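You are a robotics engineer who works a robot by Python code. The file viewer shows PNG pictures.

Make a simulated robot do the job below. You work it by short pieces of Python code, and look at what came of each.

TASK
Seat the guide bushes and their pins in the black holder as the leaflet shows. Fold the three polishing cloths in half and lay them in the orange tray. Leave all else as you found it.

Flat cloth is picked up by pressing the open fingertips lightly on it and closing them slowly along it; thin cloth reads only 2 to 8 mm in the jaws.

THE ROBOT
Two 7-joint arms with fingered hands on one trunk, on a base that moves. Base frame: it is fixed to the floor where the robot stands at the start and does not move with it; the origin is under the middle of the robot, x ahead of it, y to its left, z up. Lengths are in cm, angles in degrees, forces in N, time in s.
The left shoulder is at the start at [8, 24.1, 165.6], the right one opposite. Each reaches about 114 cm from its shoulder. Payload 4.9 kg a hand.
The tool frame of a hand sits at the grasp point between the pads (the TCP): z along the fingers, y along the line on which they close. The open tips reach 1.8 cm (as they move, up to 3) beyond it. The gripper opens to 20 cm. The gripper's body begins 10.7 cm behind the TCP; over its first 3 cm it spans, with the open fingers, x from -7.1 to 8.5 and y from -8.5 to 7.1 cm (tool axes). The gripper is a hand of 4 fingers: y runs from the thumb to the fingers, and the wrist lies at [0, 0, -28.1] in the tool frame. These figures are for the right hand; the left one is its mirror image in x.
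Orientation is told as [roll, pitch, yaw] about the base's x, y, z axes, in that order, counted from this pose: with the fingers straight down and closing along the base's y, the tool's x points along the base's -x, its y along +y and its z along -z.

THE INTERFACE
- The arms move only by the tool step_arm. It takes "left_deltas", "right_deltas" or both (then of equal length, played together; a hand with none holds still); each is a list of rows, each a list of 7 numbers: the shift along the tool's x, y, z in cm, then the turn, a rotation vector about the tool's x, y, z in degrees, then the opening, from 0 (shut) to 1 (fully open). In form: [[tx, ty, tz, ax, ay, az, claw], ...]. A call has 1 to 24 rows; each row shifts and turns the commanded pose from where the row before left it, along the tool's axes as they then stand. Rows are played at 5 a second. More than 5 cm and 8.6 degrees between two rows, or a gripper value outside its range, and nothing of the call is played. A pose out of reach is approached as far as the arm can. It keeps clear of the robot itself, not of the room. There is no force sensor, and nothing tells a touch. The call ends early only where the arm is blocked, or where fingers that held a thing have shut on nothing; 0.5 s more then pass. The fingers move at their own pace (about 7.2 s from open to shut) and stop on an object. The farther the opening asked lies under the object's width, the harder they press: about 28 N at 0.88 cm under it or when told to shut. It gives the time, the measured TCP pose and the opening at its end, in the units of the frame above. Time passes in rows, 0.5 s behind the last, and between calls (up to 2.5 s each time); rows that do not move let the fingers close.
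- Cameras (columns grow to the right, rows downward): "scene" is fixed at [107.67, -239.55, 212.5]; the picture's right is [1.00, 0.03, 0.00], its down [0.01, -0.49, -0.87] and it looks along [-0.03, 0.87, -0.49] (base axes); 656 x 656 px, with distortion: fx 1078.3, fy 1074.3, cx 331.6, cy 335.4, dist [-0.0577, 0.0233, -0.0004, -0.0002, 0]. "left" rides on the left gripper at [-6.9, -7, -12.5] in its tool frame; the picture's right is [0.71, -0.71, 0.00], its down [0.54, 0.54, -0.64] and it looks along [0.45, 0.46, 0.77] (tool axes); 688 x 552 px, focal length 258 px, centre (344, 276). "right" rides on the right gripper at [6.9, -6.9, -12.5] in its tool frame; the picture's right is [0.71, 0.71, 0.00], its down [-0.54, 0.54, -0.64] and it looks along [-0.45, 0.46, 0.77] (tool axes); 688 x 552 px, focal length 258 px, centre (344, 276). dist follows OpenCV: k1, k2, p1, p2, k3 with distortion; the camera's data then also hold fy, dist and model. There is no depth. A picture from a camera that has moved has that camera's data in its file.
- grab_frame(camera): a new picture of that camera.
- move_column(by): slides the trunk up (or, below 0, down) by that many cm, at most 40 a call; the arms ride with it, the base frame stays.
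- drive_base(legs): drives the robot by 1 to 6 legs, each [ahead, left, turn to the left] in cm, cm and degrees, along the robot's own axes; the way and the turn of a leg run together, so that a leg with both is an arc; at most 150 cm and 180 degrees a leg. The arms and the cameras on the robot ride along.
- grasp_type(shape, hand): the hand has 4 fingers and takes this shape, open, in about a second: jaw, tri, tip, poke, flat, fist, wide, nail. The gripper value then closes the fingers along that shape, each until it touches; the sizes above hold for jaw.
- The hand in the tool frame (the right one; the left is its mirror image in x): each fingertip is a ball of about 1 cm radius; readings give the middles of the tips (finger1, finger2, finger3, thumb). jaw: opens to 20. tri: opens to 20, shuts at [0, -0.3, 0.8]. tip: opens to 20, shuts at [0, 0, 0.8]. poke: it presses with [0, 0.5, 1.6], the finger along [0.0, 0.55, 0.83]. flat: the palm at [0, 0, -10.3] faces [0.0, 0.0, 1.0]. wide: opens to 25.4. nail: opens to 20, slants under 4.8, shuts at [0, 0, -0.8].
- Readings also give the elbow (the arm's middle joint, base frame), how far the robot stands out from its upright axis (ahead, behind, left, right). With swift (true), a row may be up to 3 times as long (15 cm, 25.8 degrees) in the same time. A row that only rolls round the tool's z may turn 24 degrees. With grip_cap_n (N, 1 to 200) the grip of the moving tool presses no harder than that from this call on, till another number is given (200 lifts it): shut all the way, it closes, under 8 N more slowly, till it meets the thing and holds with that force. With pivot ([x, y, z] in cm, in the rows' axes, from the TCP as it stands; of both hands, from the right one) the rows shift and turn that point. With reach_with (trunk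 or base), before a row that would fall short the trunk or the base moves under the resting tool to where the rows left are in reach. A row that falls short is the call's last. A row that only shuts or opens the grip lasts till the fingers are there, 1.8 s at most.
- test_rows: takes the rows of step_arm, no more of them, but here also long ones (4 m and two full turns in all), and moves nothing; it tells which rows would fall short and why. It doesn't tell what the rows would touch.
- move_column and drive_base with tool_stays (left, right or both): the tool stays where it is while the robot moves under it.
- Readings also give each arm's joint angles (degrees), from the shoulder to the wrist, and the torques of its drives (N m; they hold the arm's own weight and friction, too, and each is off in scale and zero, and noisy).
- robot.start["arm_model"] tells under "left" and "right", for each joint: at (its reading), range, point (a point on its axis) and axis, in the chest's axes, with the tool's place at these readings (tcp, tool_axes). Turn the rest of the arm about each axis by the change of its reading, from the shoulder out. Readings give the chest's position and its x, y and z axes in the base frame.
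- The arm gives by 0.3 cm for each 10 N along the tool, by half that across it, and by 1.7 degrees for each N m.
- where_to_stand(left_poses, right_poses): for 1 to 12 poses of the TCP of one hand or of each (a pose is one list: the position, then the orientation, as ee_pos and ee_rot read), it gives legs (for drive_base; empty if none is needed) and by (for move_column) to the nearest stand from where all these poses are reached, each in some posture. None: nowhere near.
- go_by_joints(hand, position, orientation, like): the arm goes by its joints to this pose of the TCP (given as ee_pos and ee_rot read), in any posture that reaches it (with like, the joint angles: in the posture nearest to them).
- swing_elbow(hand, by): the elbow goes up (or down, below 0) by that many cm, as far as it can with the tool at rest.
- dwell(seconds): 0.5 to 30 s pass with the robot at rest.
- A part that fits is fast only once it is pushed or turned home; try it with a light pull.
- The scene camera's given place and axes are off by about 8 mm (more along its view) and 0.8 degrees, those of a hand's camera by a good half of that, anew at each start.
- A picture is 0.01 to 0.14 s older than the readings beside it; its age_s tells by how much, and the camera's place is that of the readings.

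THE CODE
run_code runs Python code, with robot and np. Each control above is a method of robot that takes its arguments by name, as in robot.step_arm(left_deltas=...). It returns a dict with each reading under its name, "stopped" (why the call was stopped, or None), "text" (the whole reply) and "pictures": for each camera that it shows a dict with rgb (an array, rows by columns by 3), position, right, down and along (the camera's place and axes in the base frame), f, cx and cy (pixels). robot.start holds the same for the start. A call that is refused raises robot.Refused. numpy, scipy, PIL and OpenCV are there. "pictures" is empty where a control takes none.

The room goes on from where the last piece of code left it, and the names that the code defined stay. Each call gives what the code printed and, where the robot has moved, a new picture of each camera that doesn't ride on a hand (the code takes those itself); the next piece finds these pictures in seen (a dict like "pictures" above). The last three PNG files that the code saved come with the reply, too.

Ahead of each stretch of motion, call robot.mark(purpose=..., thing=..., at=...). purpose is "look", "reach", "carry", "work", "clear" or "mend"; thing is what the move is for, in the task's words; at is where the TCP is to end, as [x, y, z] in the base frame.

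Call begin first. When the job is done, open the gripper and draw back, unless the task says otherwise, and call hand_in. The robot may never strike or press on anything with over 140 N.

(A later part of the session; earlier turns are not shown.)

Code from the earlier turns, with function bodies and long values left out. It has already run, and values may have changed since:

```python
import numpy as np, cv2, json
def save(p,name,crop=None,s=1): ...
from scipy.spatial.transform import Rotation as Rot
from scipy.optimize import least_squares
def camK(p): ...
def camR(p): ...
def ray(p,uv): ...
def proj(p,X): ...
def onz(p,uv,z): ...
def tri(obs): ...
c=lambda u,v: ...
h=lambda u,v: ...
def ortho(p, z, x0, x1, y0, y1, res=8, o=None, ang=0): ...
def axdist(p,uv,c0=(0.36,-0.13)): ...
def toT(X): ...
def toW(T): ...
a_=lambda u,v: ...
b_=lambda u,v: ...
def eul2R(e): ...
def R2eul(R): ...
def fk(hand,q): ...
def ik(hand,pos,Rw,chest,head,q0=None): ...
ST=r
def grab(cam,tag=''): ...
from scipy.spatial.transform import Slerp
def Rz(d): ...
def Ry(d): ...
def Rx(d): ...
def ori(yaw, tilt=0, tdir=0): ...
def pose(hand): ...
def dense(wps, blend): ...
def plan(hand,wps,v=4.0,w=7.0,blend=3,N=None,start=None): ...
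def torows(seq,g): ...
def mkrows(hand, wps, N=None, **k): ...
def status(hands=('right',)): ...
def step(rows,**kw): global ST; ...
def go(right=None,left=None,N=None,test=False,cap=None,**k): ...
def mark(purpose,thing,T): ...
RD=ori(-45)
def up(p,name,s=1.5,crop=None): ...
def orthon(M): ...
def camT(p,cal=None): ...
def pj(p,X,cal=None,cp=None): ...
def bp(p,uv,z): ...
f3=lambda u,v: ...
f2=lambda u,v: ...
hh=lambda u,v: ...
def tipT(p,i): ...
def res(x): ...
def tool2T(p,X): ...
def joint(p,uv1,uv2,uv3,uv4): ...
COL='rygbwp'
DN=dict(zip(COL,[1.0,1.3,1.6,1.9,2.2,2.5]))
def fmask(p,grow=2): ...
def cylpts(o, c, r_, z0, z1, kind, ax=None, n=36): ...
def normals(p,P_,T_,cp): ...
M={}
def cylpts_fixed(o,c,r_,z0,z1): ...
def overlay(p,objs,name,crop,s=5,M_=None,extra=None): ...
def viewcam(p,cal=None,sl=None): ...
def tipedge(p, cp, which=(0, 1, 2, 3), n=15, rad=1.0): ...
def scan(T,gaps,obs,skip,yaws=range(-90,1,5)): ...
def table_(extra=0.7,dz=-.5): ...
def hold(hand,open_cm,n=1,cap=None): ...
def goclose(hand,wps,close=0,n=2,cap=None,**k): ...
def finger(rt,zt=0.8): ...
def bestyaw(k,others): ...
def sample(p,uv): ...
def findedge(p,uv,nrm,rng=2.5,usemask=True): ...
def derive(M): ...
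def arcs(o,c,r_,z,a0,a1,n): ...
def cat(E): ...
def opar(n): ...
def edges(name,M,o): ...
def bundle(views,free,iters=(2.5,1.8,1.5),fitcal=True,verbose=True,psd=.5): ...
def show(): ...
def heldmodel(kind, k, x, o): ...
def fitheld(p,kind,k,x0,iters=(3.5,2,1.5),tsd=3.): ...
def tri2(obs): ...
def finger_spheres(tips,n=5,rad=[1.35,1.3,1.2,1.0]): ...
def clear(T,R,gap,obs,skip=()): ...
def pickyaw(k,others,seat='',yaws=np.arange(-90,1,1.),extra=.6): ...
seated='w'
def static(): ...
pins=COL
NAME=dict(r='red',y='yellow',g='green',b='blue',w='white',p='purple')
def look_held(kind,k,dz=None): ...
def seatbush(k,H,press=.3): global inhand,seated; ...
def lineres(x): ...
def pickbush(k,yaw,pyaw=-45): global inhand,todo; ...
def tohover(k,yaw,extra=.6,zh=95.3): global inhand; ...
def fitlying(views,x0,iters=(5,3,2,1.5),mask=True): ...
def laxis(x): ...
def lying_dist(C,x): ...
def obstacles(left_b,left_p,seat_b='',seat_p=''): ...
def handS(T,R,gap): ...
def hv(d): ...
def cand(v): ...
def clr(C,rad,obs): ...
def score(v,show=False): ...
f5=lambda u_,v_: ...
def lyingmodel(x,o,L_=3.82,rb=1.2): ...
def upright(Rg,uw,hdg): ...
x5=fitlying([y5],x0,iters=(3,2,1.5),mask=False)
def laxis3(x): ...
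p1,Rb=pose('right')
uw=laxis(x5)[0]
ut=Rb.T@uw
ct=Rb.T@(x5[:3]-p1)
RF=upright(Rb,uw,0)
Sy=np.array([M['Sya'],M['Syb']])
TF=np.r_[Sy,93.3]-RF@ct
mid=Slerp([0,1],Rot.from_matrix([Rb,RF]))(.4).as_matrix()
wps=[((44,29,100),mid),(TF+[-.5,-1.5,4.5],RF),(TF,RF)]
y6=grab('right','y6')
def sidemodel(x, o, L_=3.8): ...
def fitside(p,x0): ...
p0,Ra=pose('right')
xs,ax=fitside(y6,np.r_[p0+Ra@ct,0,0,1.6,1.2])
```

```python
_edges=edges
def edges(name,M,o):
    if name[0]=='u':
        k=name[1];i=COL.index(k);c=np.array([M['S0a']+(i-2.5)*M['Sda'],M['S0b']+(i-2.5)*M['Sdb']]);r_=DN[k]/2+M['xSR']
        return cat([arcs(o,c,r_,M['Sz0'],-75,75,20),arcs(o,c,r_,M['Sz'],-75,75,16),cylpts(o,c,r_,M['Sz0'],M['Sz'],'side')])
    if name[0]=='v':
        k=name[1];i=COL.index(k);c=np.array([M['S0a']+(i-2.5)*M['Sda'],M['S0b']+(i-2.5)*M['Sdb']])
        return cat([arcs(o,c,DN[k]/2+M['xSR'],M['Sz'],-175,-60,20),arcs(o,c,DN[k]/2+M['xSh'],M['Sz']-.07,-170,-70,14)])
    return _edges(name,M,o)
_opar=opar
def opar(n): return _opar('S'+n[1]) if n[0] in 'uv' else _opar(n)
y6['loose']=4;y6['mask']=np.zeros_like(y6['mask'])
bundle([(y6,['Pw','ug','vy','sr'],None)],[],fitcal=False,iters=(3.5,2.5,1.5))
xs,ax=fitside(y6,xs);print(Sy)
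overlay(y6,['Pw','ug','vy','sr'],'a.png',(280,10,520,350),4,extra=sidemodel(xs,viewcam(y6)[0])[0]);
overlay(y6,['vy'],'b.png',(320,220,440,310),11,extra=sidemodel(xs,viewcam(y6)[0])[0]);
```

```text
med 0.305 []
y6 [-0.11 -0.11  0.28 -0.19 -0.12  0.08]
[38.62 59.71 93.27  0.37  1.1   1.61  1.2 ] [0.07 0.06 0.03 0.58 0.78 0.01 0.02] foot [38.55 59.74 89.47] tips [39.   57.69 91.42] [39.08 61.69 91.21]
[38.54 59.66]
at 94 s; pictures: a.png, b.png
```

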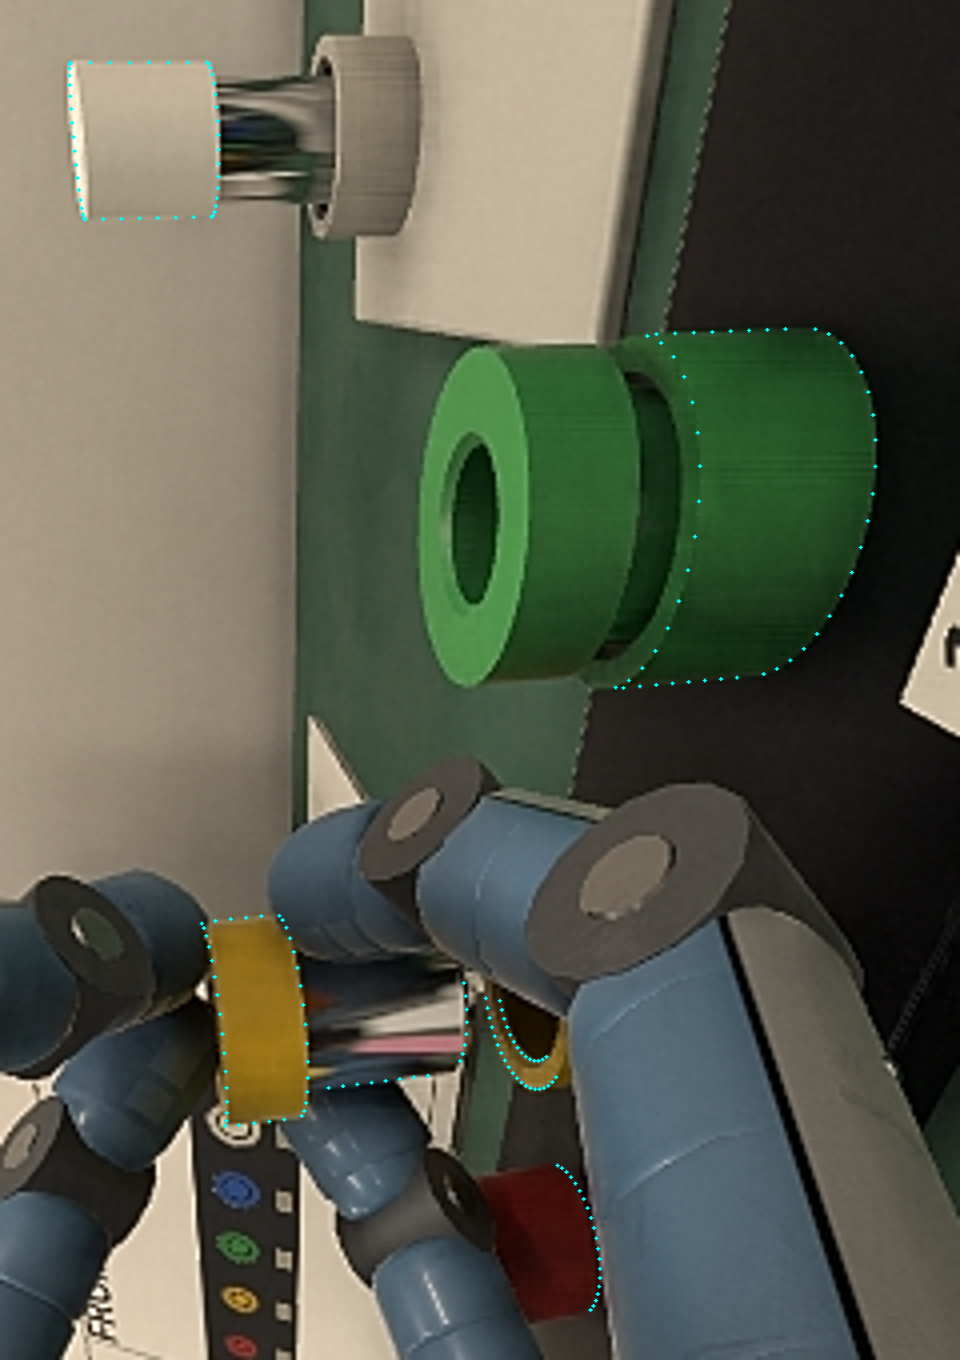

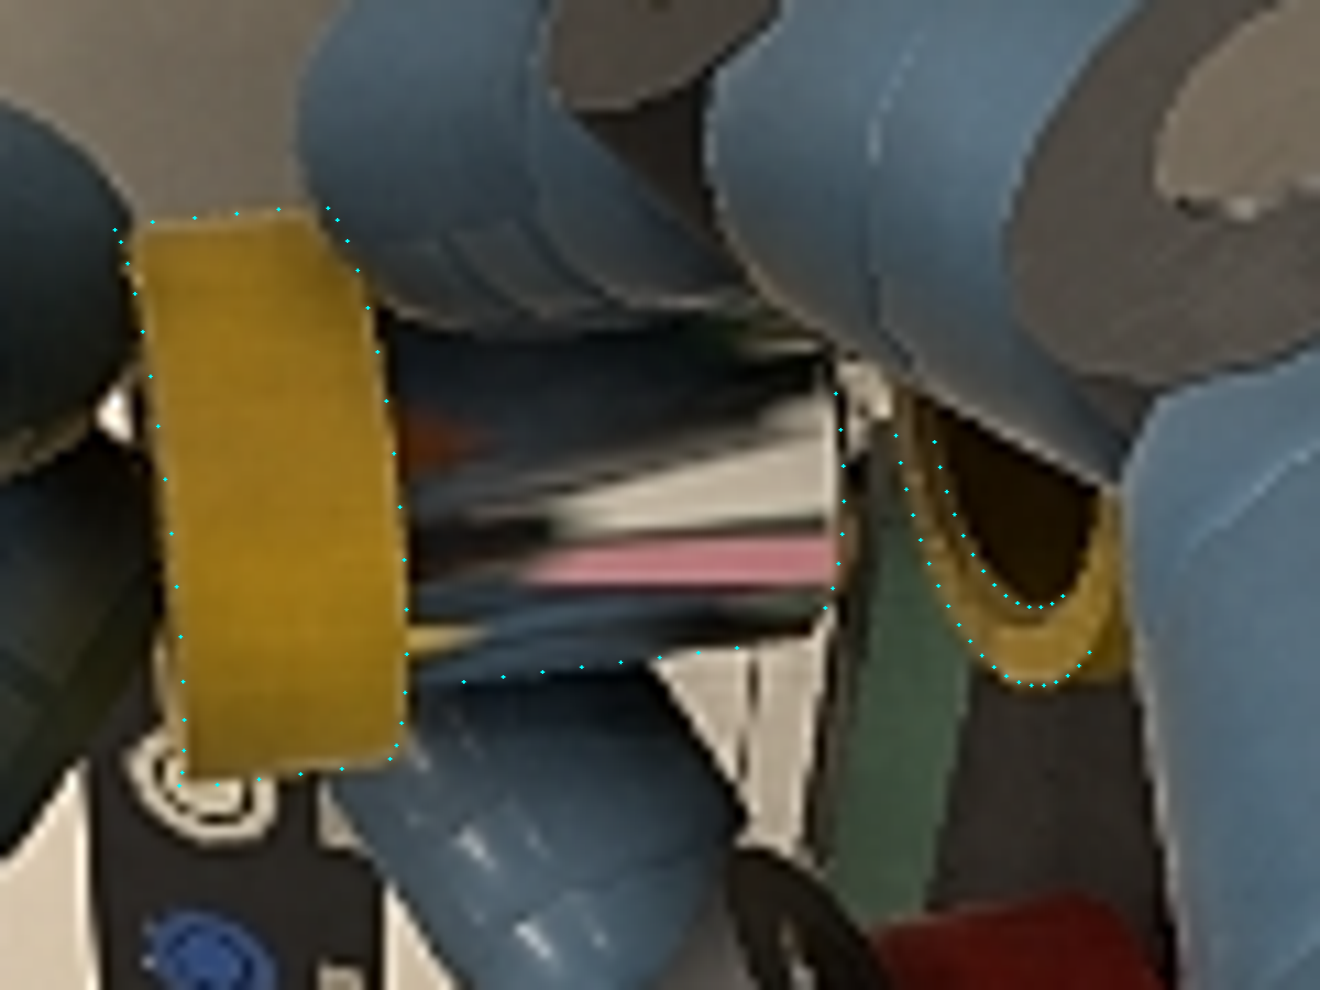

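```python
p0,Ra=pose('right');dl=viewcam(y6)[0]-camT(y6)[0];print(dl)
OB3=obstacles('','',seated)
def rep(T,tips):
    S=finger_spheres(tips,6,[1.25,1.2,1.1,1.0]);C=T+dl+S[:,:3]@Ra.T;rad=S[:,3]
    o={n:round(clr(C,rad,[x for x in OB3 if x[4]==n]),2) for n in('Sy','Dg','Sg','Dr','Sr')}
    o['Dy']=round(clr(C,rad,[(Sy[0],Sy[1],1.6,90.0,'')]),2)
    pl=C[:,0]+rad*.6>33;o['plate']=round((C[pl,2]-rad[pl]).min()-86.15,2);o['table']=round((C[:,2]-rad).min()-85.15,2);return {k:float(v) for k,v in o.items()}
tp=lambda g:[[g/2+1,0,.8],[0,g/2+1,.8],[-g/2-1,0,.8],[0,-g/2-1,.8]]
TI=p0+[-.01,-.06,-2.05]
print(rep(TI,ST['right_fingertips']))
for g,dz in [(4.2,.1),(4.8,.3),(5.4,.55),(5.8,.7)]: print(g,dz,rep(TI+[0,0,dz],tp(g)))
```

```text
[ 0.18 -0.04  0.16]
{'Sy': -0.06, 'Dg': 0.71, 'Sg': 0.6, 'Dr': 1.14, 'Sr': 1.02, 'Dy': -0.56, 'plate': 0.26, 'table': 1.26}
4.2 0.1 {'Sy': 0.04, 'Dg': 0.66, 'Sg': 0.54, 'Dr': 0.92, 'Sr': 0.81, 'Dy': -0.37, 'plate': 0.19, 'table': 1.19}
4.8 0.3 {'Sy': 0.18, 'Dg': 0.49, 'Sg': 0.38, 'Dr': 0.75, 'Sr': 0.63, 'Dy': -0.17, 'plate': 0.24, 'table': 1.24}
5.4 0.55 {'Sy': 0.35, 'Dg': 0.34, 'Sg': 0.23, 'Dr': 0.59, 'Sr': 0.47, 'Dy': 0.03, 'plate': 0.34, 'table': 1.34}
5.8 0.7 {'Sy': 0.45, 'Dg': 0.24, 'Sg': 0.13, 'Dr': 0.49, 'Sr': 0.37, 'Dy': 0.17, 'plate': 0.4, 'table': 1.4}
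at 94 s; pictures: none, as the robot has not moved
```

```python
mark('work','yellow guide bush',TI)
go(right=[(p0+[-.01,-.06,-.6],Ra),(TI+[0,0,.05],Ra)],v=.5,blend=.2)
print(ST['right_fingertips'],ST['right_joint torques'])
y7=grab('right','y7');y7['slack']=y6['slack'].copy();y7['loose']=4
bundle([(y7,['Pw','ug'],None)],[],fitcal=False)
x0=xs.copy();x0[:3]+=pose('right')[0]-p0
xs2,ax=fitside(y7,x0)
overlay(y7,['ug'],'b.png',(300,170,480,350),7,extra=sidemodel(xs2,viewcam(y7)[0])[0]);
```

```text
t=95.5 right T=[38.49 59.59 91.25] eul=[-74.1 -44.7  78.6] gap=2.11 q=[24.8, 51.2, -129.6, 103.0, -36.1, -96.2, -22.2] stop=None
[[2.65, -0.07, 0.81], [0.06, 2.87, 0.83], [-1.13, -0.12, 0.74], [0.05, -1.43, 0.69]] [2.12, 21.22, 9.94, 7.9, -2.16, -1.06, 0.06]
med 0.26 []
y7 [-0.05  0.03  0.18 -0.23 -0.11  0.08]
[38.63 59.58 91.29  1.58  0.66  1.6   1.18] [0.07 0.06 0.03 0.62 0.77 0.01 0.02] foot [38.59 59.68 87.49] tips [39.1  57.66 89.48] [39.08 61.57 89.28]
at 96 s; pictures: scene, b.png
```

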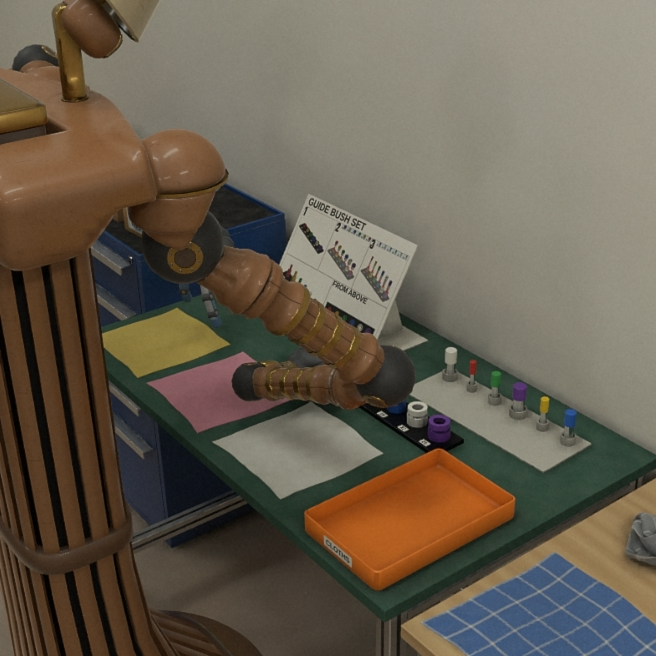

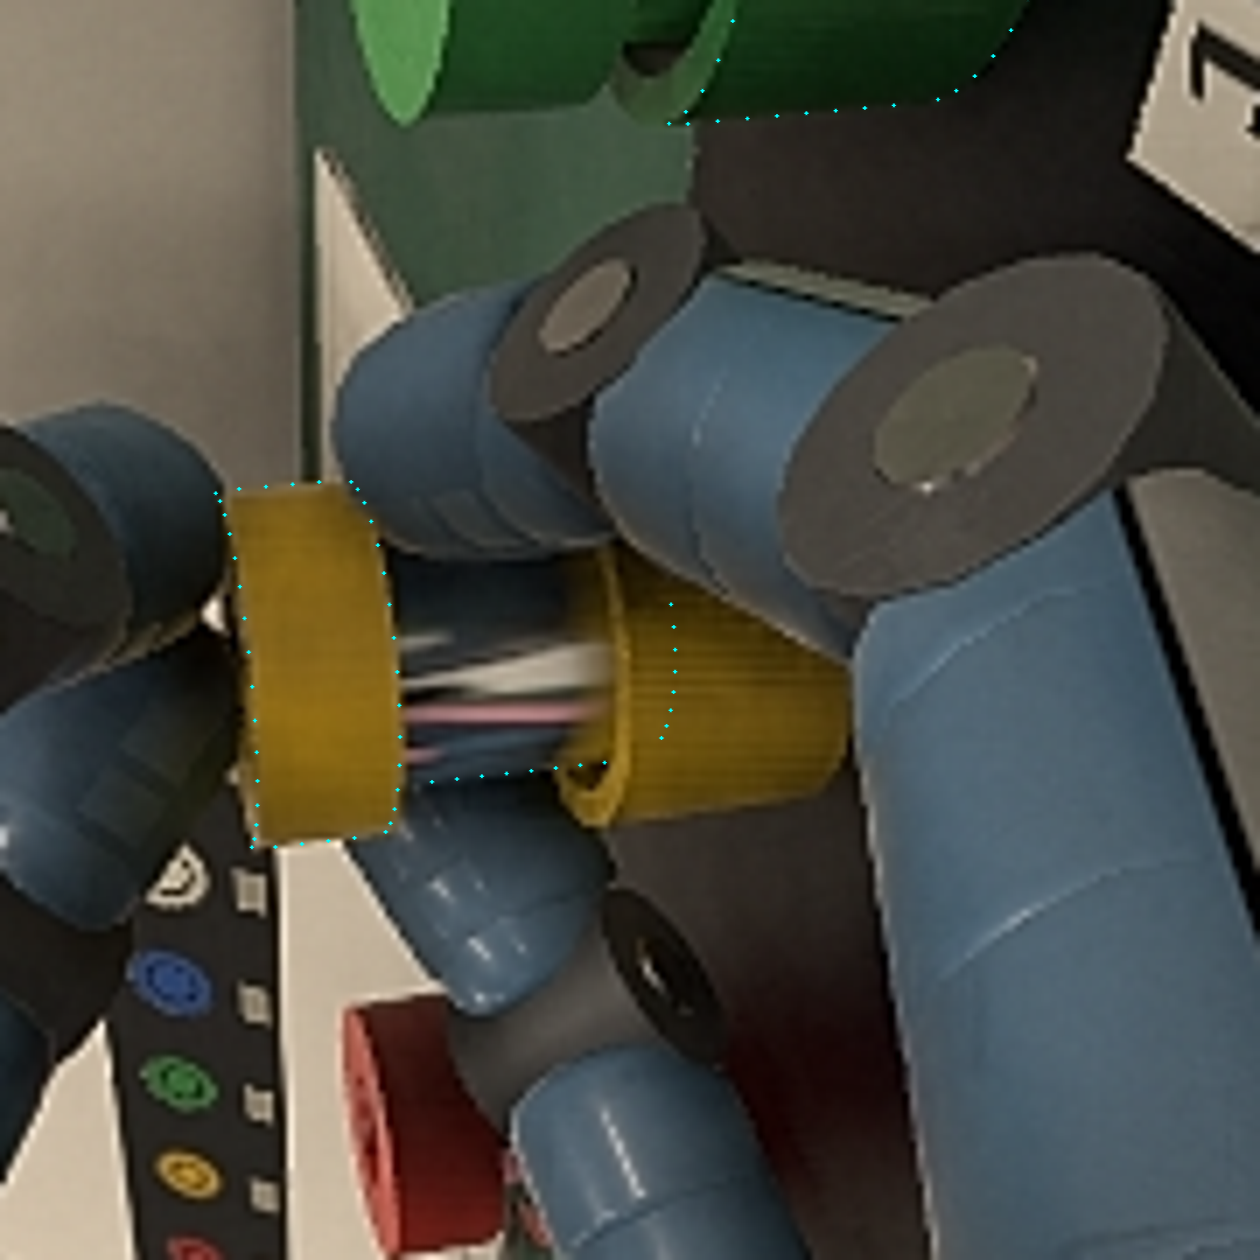

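```python
p0,Ra=pose('right');upv=Ra.T@np.array([0,0,1.]);g=5.5/20
mark('clear','yellow guide bush',p0+[0,0,.45])
step({'right':[[0,0,0,0,0,0,g*.7]]+[[float(x) for x in .15*upv]+[0,0,0,g]]*3})
print(ST['right_fingertips'])
y8=grab('right','y8');y8['slack']=y6['slack'].copy();y8['loose']=4
bundle([(y8,['Pw','ug'],None)],[],fitcal=False);M['Dzy']=89.98
overlay(y8,['ug','Dy'],'b.png',(300,170,480,350),7);
```

```text
t=97.4 right T=[38.48 59.7  91.73] eul=[-74.1 -44.7  78.6] gap=5.43 q=[24.8, 51.4, -129.3, 103.6, -35.9, -96.4, -22.7] stop=None
[[3.84, 0.01, 0.77], [0.02, 3.85, 0.79], [-3.72, 0.0, 0.74], [0.08, -3.69, 0.82]]
med 0.25 []
y8 [-0.03  0.05  0.12 -0.21 -0.1   0.11]
at 97 s; pictures: scene, b.png
```

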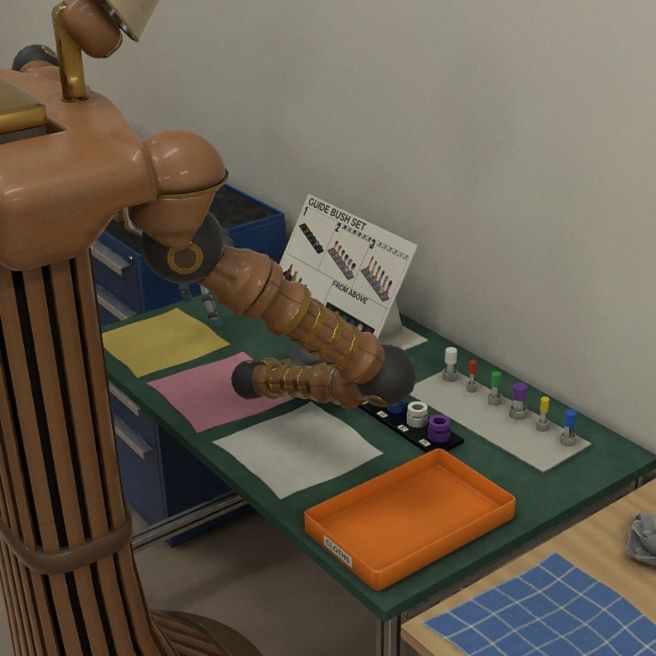

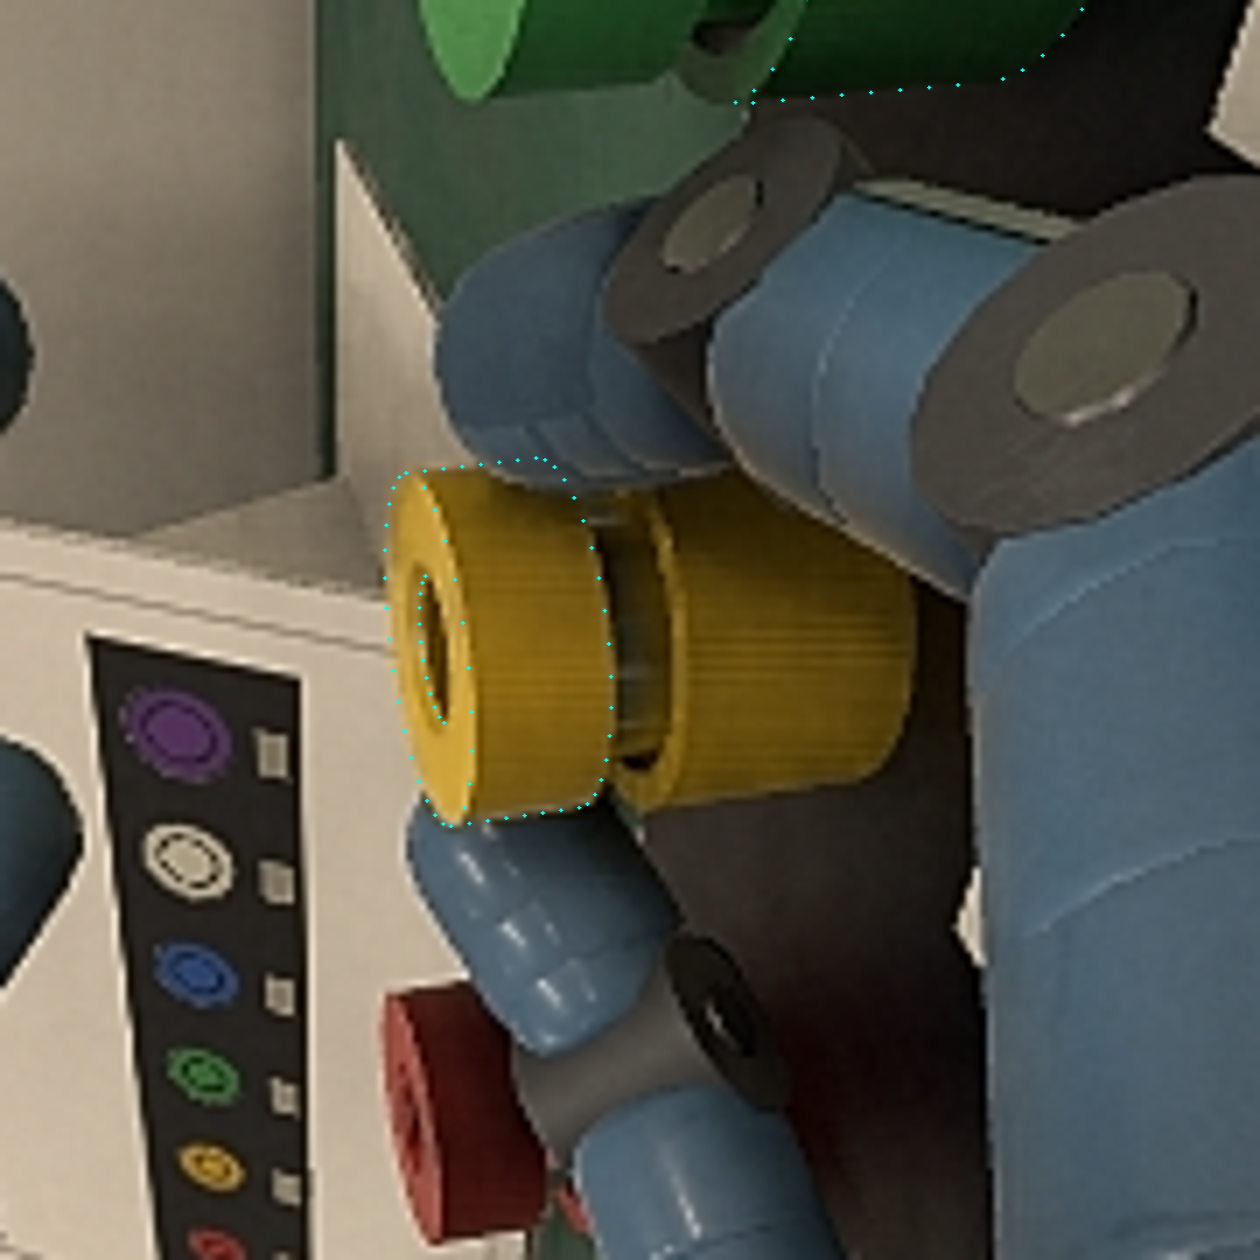

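```python
seated+='y';inhand='';todo=''
ZP=M['Pz']-1.2+.8;PDZ=.4
p0,Ra=pose('right');k='r';T=np.array([M['Pra'],M['Prb'],96.0]);g=2*M['PRr']+1.0
mid=Slerp([0,1],Rot.from_matrix([Ra,RD]))(.6).as_matrix()
wps=[(p0+[0,0,5],Ra,5.5),((45,49,100),mid,g),(T+[-.5,.3,2.5],RD,g),(T,RD,g)]
mark('reach','red pin',(T[0],T[1],ZP))
go(right=wps,v=4,w=7,blend=[2,4,1.5])
def lookpin(k):
    p=grab('right','hp'+k);bundle([(p,static(),None)],['P'+k+'a','P'+k+'b'],fitcal=False,psd=.1);print(M['P'+k+'a'],M['P'+k+'b'])
    overlay(p,static(),'a.png',(0,0,688,420),2);return p
hpr=lookpin('r')
```

```text
t=101.9 right T=[57.1  42.12 95.96] eul=[  0.1   0.2 -44.9] gap=2.27 q=[16.3, 49.6, -46.5, 68.4, 35.0, -104.1, -18.5] stop=None
med 0.23 []
hpr [-0.05 -0.    0.02  0.    0.05 -0.01]
57.11750967569565 42.19239283326255
at 102 s; pictures: scene, a.png
```

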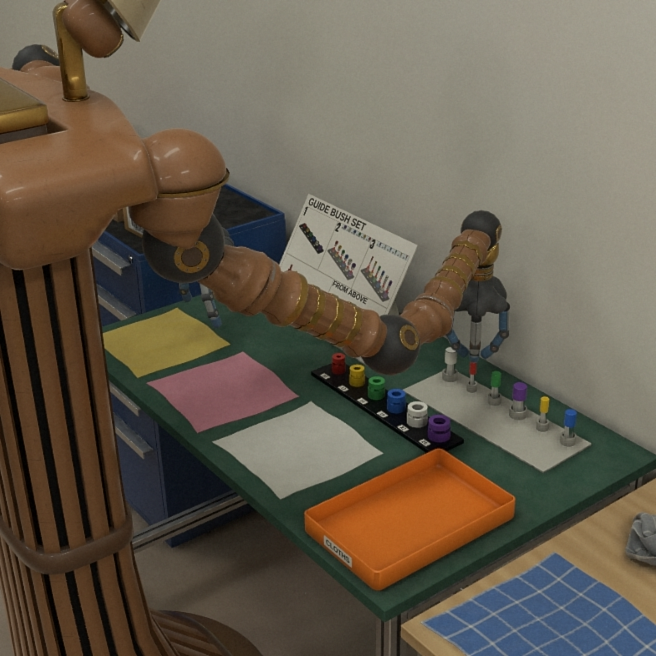

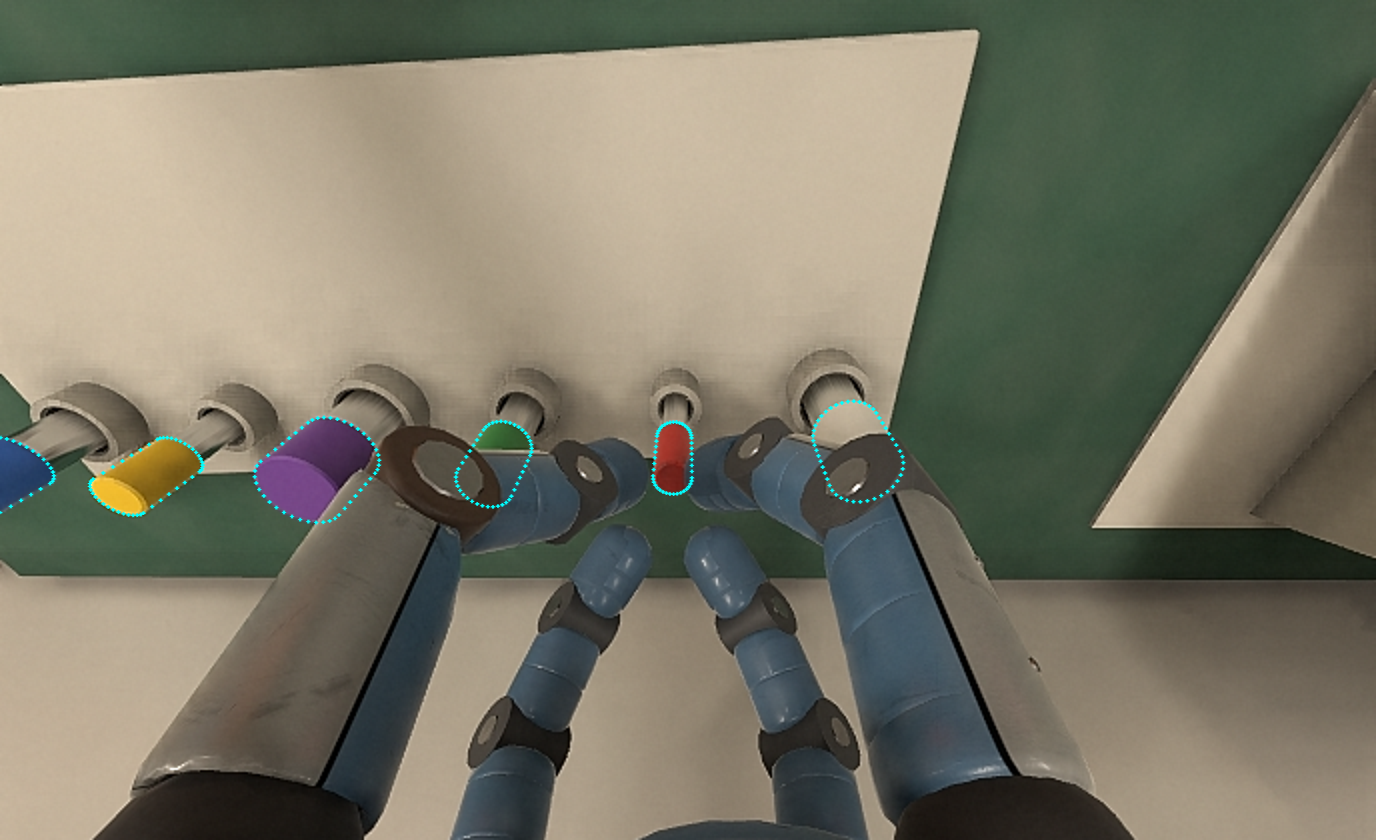

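```python
def grippin(k):
    p0,Ra=pose('right');T=np.array([M['P'+k+'a'],M['P'+k+'b'],ZP])
    goclose('right',[((T[0],T[1],p0[2]-1),RD),(T,RD)],v=1.8,n=1,cap=4,blend=.3)
    tp=np.array(ST['right_fingertips']);print(tp.tolist());rr=np.hypot(tp[:,0],tp[:,1])
    return abs(rr.mean()-(M['PR'+k]+.8))<.2 and np.abs(tp[:,2]-.8).max()<.3
ok=grippin('r');print(ok,toT(ST['right_elbow']))
p=grab('right');bundle([(p,[x for x in static() if x!='Pr'],None)],[],fitcal=False)
overlay(p,['Pr'],'a.png',(270,170,400,310),8);
```

```text
t=103.8 right T=[57.19 42.16 92.4 ] eul=[  0.2  -0.  -44.9] gap=0.88 q=[16.3, 48.7, -48.4, 65.4, 34.8, -100.0, -19.0] stop=None
[[1.45, -0.03, 0.75], [0.11, 1.43, 0.8], [-1.44, -0.03, 0.86], [-0.05, -1.38, 0.89]]
True [ 18.54  25.88 116.7 ]
med 0.24 []
 [-0.04 -0.04  0.02  0.02  0.05 -0.01]
at 104 s; pictures: scene, a.png
```

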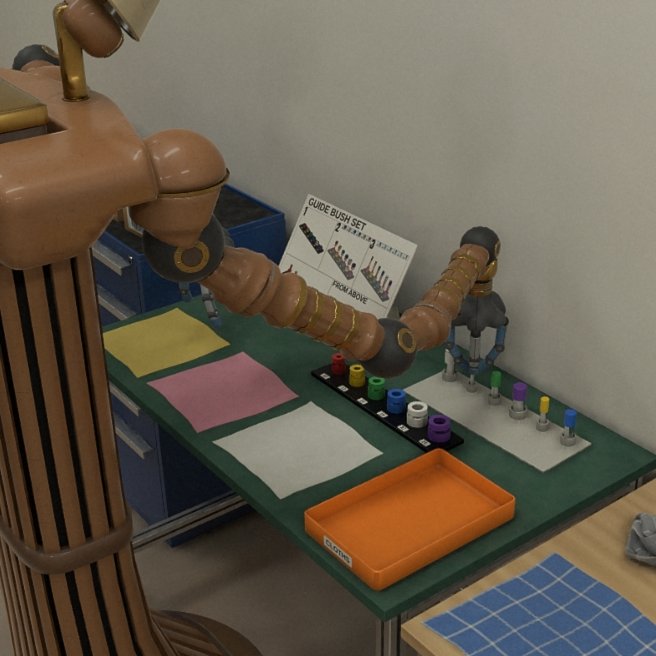

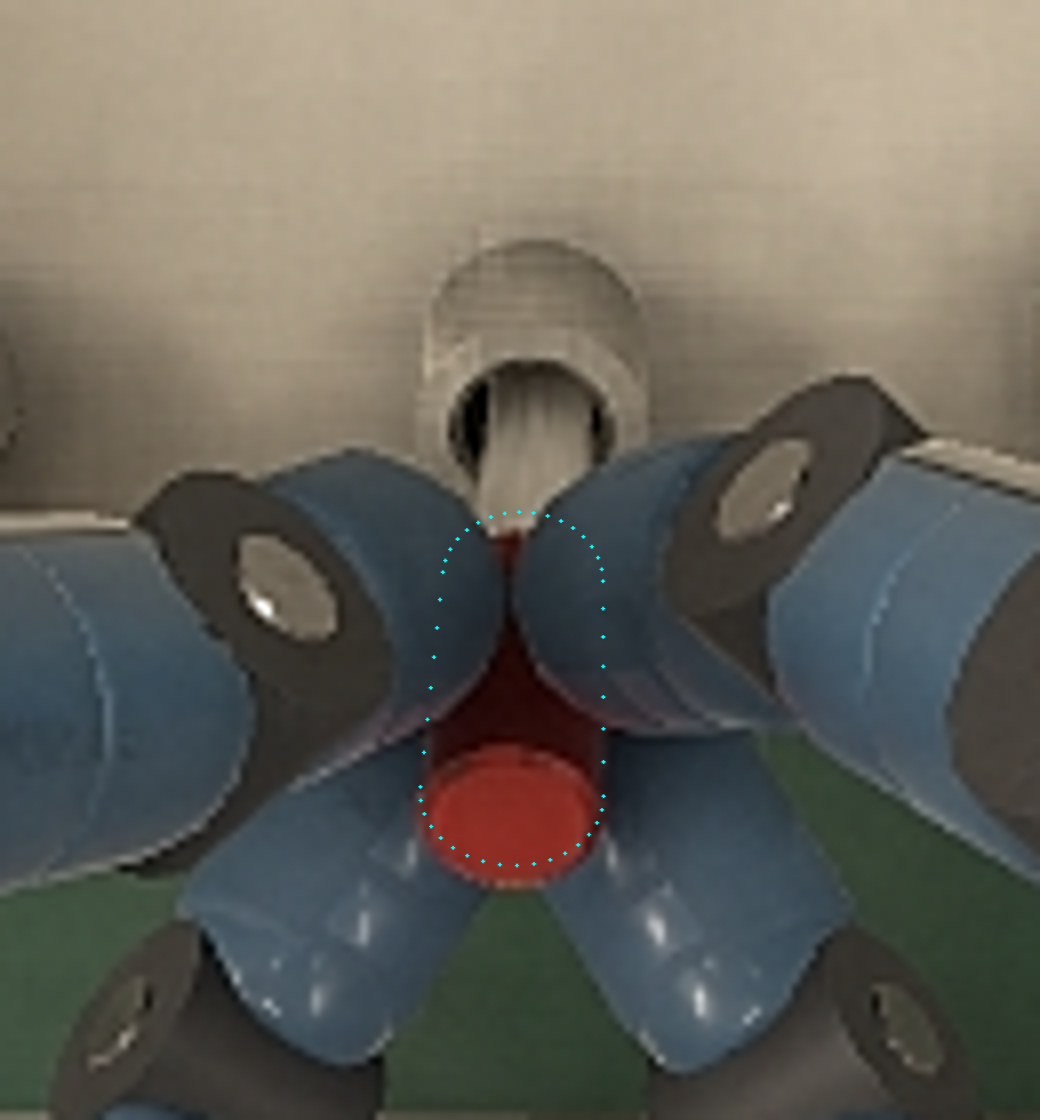

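```python
def carrypin(k):
    global pins,inhand
    pins=pins.replace(k,'');inhand=k
    p0,Ra=pose('right');S=np.array([M['S'+k+'a'],M['S'+k+'b']]);mark('carry',NAME[k]+' pin',(S[0],S[1],93.2))
    via=[((p0[0]-6,p0[1]+(S[1]-p0[1])*.15,99),RD)]
    if S[1]>56: via+=[((42.5,S[1]-12,99.2),RD)]
    go(right=[((p0[0],p0[1],98),Ra)]+via+[((S[0]+.3,S[1]-.3,99.2),RD),((S[0],S[1],97.9),RD)],v=3.5,blend=[2.5]+[4]*len(via)+[1])
    print(ST['right_fingertips'])
    p=grab('right','cp'+k);bundle([(p,static(),None)],[],fitcal=False);return p
cpr=carrypin('r')
overlay(cpr,['sr','Dr'],'a.png',(280,160,400,300),8);
```

```text
t=106.7 right T=[38.59 66.57 97.91] eul=[ -0.3  -0.3 -45.4] gap=0.94 q=[11.8, 56.1, -76.6, 91.8, 55.3, -102.3, 26.1] stop=None
[[1.45, -0.03, 0.75], [-0.05, 1.56, 0.72], [-1.47, 0.01, 0.83], [-0.05, -1.38, 0.89]]
med 0.165 []
cpr [-0.06 -0.03 -0.02  0.05 -0.02  0.03]
at 107 s; pictures: scene, a.png
```

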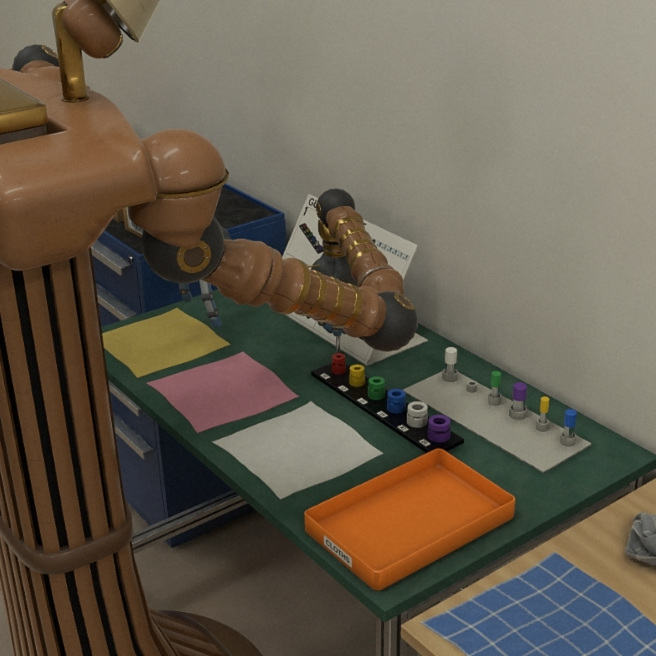

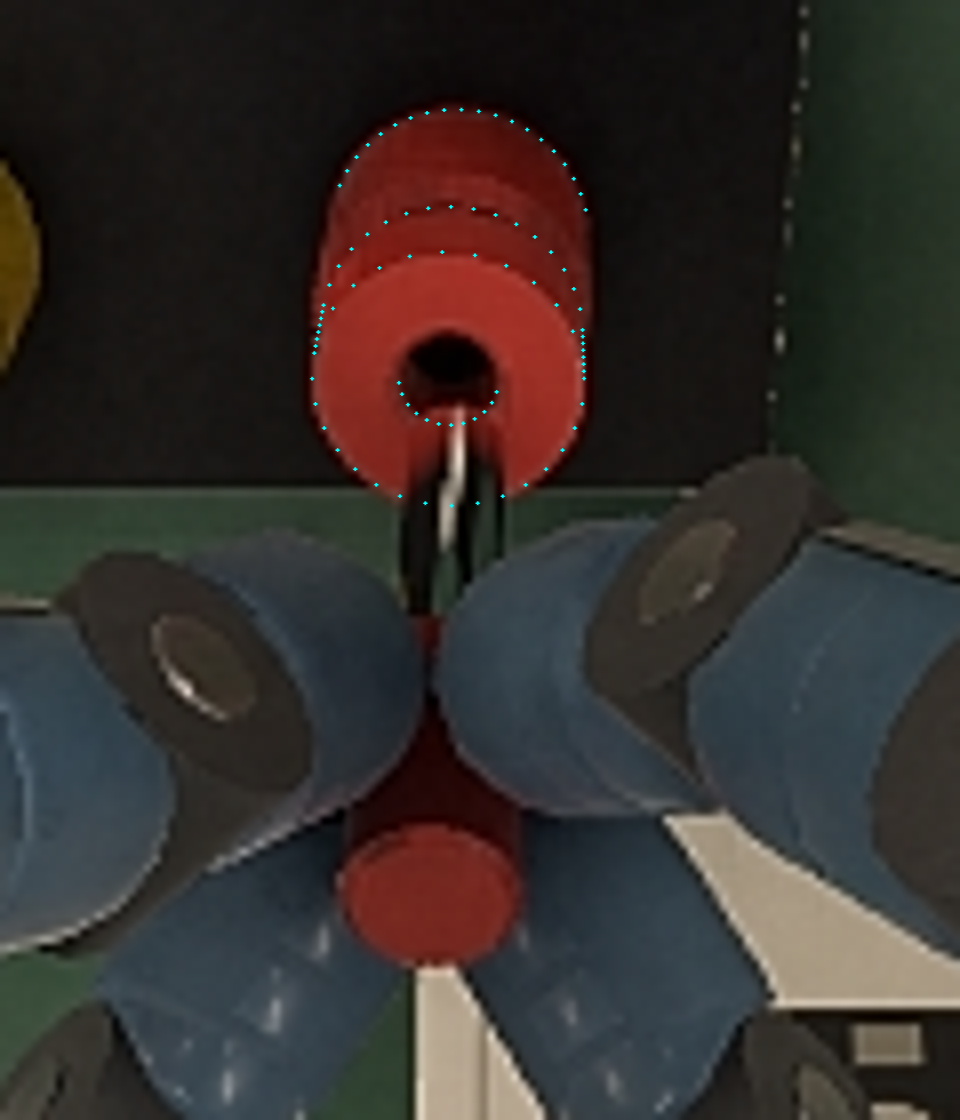

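```python
PL=7.5
def pinmodel(k,x,o):
    Rl=Rot.from_rotvec(np.radians([x[3],x[4],0])).as_matrix();ol=(o-x[:3])@Rl;c=np.zeros(2);d=DN[k]/2;R_=d+M['xPR']
    zs=-4.6 if k in'ry' else -4.9
    E=[arcs(ol,c,R_,-.04,60,300,30),arcs(ol,c,R_-.04,0,-50,50,12),cylpts(ol,c,x[5],-PL+.1,zs-.3,'side'),arcs(ol,c,x[5]-.03,-PL+.05,-55,55,12),arcs(ol,c,R_,-M['Pc'],-8,8,4)]
    P_,T_=cat(E);return P_@Rl.T+x[:3],T_@Rl.T
def fitpin(p,k,dz,x0=None):
    cp=viewcam(p);dl=cp[0]-camT(p)[0];tc=tool2T(p,p['tips'].mean(0))+dl;T=toT(p['tp'])+dl
    x0=np.array([tc[0],tc[1],T[2]+dz,0,0,DN[k]/2-.02]) if x0 is None else x0;x=x0.copy()
    for rng in (4,2.5,1.5):
        P_,T_=pinmodel(k,x,cp[0]);uv,nr=normals(p,P_,T_,cp);e,ok=findedge(p,uv,nr,rng,False)
        def f(x):
            d=((pj(p,pinmodel(k,x,cp[0])[0],cp=cp)-e)*nr).sum(1)[ok]/.3;ax=Rot.from_rotvec(np.radians([x[3],x[4],0])).apply([0,0,1.])
            q=x[:3]+ax*(tc[2]-x[2])/ax[2]
            return np.r_[.6*np.sign(d)*np.sqrt(2*np.log1p(d*d/2)),(x-x0)/[.5,.5,.08,3,3,.04],(q-tc)[:2]/.06]
        s=least_squares(f,x);x=s.x
    ax=Rot.from_rotvec(np.radians([x[3],x[4],0])).apply([0,0,1.]);foot=x[:3]-PL*ax
    print('pin',x,'foot',foot,'tc',tc);return x,ax,foot
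def bushmodel(k,y,o):
    c=y[:2];d=DN[k]/2;return cat([arcs(o,c,d+M['xBR'],y[2],-115,115,40),arcs(o,c,d+M['xBR'],y[2]-M['Bc'],-70,70,14),arcs(o,c,d+M['xBh']+.03,y[2]-.08,-75,75,12)])
def fitbush(p,k):
    cp=viewcam(p);y0=np.array([M['S'+k+'a'],M['S'+k+'b'],89.98]);y=y0.copy()
    for rng in (2.5,1.5):
        P_,T_=bushmodel(k,y,cp[0]);uv,nr=normals(p,P_,T_,cp);e,ok=findedge(p,uv,nr,rng,False)
        def f(y):
            d=((pj(p,bushmodel(k,y,cp[0])[0],cp=cp)-e)*nr).sum(1)[ok]/.3
            return np.r_[.6*np.sign(d)*np.sqrt(2*np.log1p(d*d/2)),(y-y0)/[.15,.15,.02]]
        y=least_squares(f,y).x
    print('bush',y,y-y0);return y
def measurepin(p,k,dz=.47):
    x,ax,foot=fitpin(p,k,dz);y=fitbush(p,k);print('foot off',foot[:2]-y[:2],'top off',x[:2]-y[:2])
    o=viewcam(p)[0];overlay(p,[],'a.png',(295,170,380,290),10,extra=np.r_[pinmodel(k,x,o)[0],bushmodel(k,y,o)[0]]);return x,ax,foot,y
HP=measurepin(cpr,'r')
save(grab('scene'),'s.png',(315,320,375,390),14)
```

```text
pin [38.62 66.62 98.37 -0.24 -1.04  0.5 ] foot [38.76 66.58 90.88] tc [38.64 66.62 97.08]
bush [38.55 66.46 89.98] [ 0.04 -0.    0.  ]
foot off [0.21 0.12] top off [0.07 0.16]
at 107 s; pictures: a.png, s.png
```

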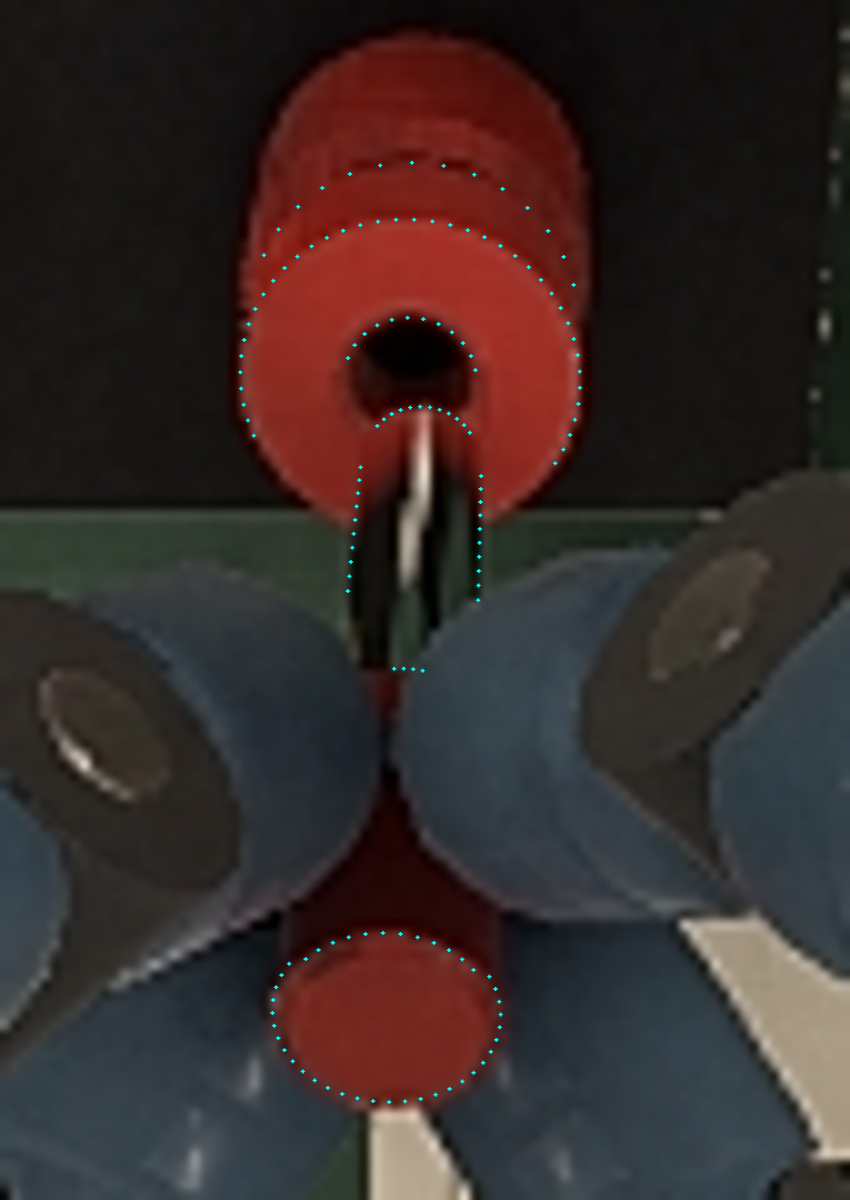

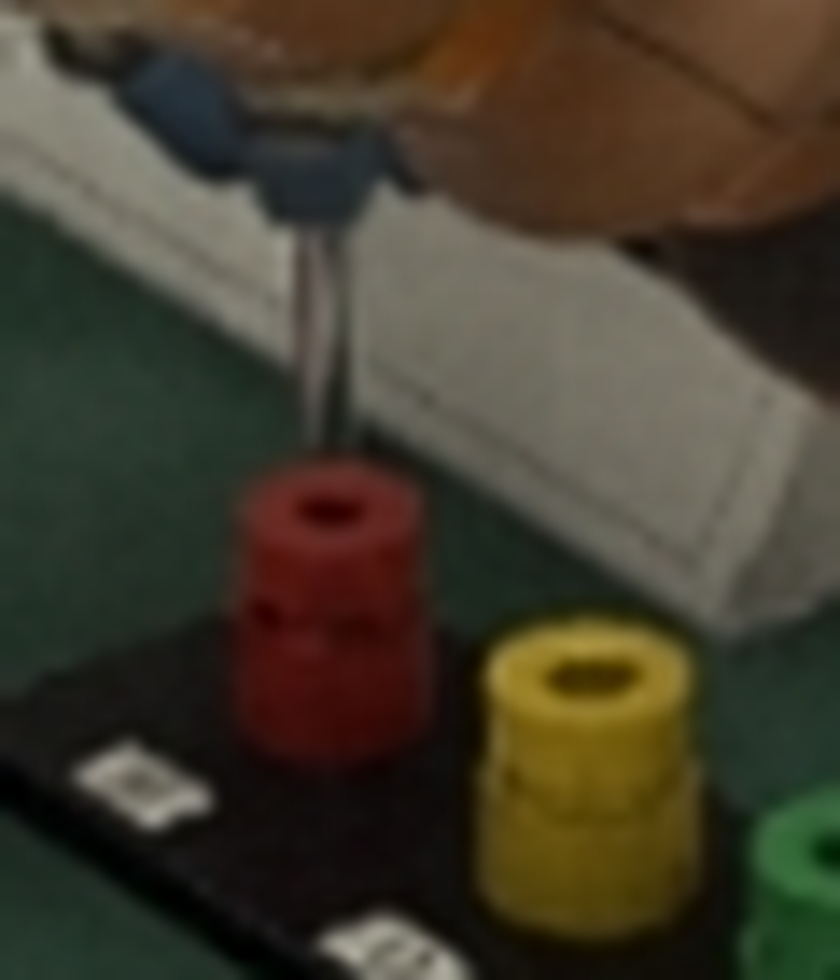

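```python
PL=7.37
x,ax,foot,y=measurepin(cpr,'r')
p0,Ra=pose('right');off=.8*(foot[:2]-y[:2])+.2*(x[:2]-y[:2]);T=p0[:2]-off
mark('work','red pin',(T[0],T[1],93.0))
go(right=[((T[0],T[1],p0[2]-.5),Ra),((T[0],T[1],p0[2]-2.0),Ra)],v=.5,blend=.1)
print(ST['right_fingertips'],ST['right_joint torques'])
p=grab('right');bundle([(p,static(),None)],[],fitcal=False)
x0=x.copy();x0[:3]+=pose('right')[0]-p0
overlay(p,['Dr'],'a.png',(295,170,380,290),10,extra=pinmodel('r',x0,viewcam(p)[0])[0]);
```

```text
pin [38.63 66.62 98.36 -0.19 -0.53  0.49] foot [38.7  66.59 90.99] tc [38.64 66.62 97.08]
bush [38.55 66.46 89.98] [ 0.04 -0.    0.  ]
foot off [0.15 0.13] top off [0.08 0.16]
t=108.1 right T=[38.46 66.49 95.88] eul=[ -0.3  -0.2 -45.4] gap=0.99 q=[12.2, 54.7, -77.5, 91.0, 53.9, -100.9, 25.4] stop=None
[[1.45, -0.03, 0.75], [-0.05, 1.56, 0.72], [-1.47, 0.01, 0.83], [-0.05, -1.38, 0.89]] [1.08, 31.42, 12.21, 7.21, 0.06, -0.18, 0.12]
med 0.175 []
 [-0.05 -0.01  0.01  0.04 -0.02  0.01]
at 108 s; pictures: scene, a.png
```

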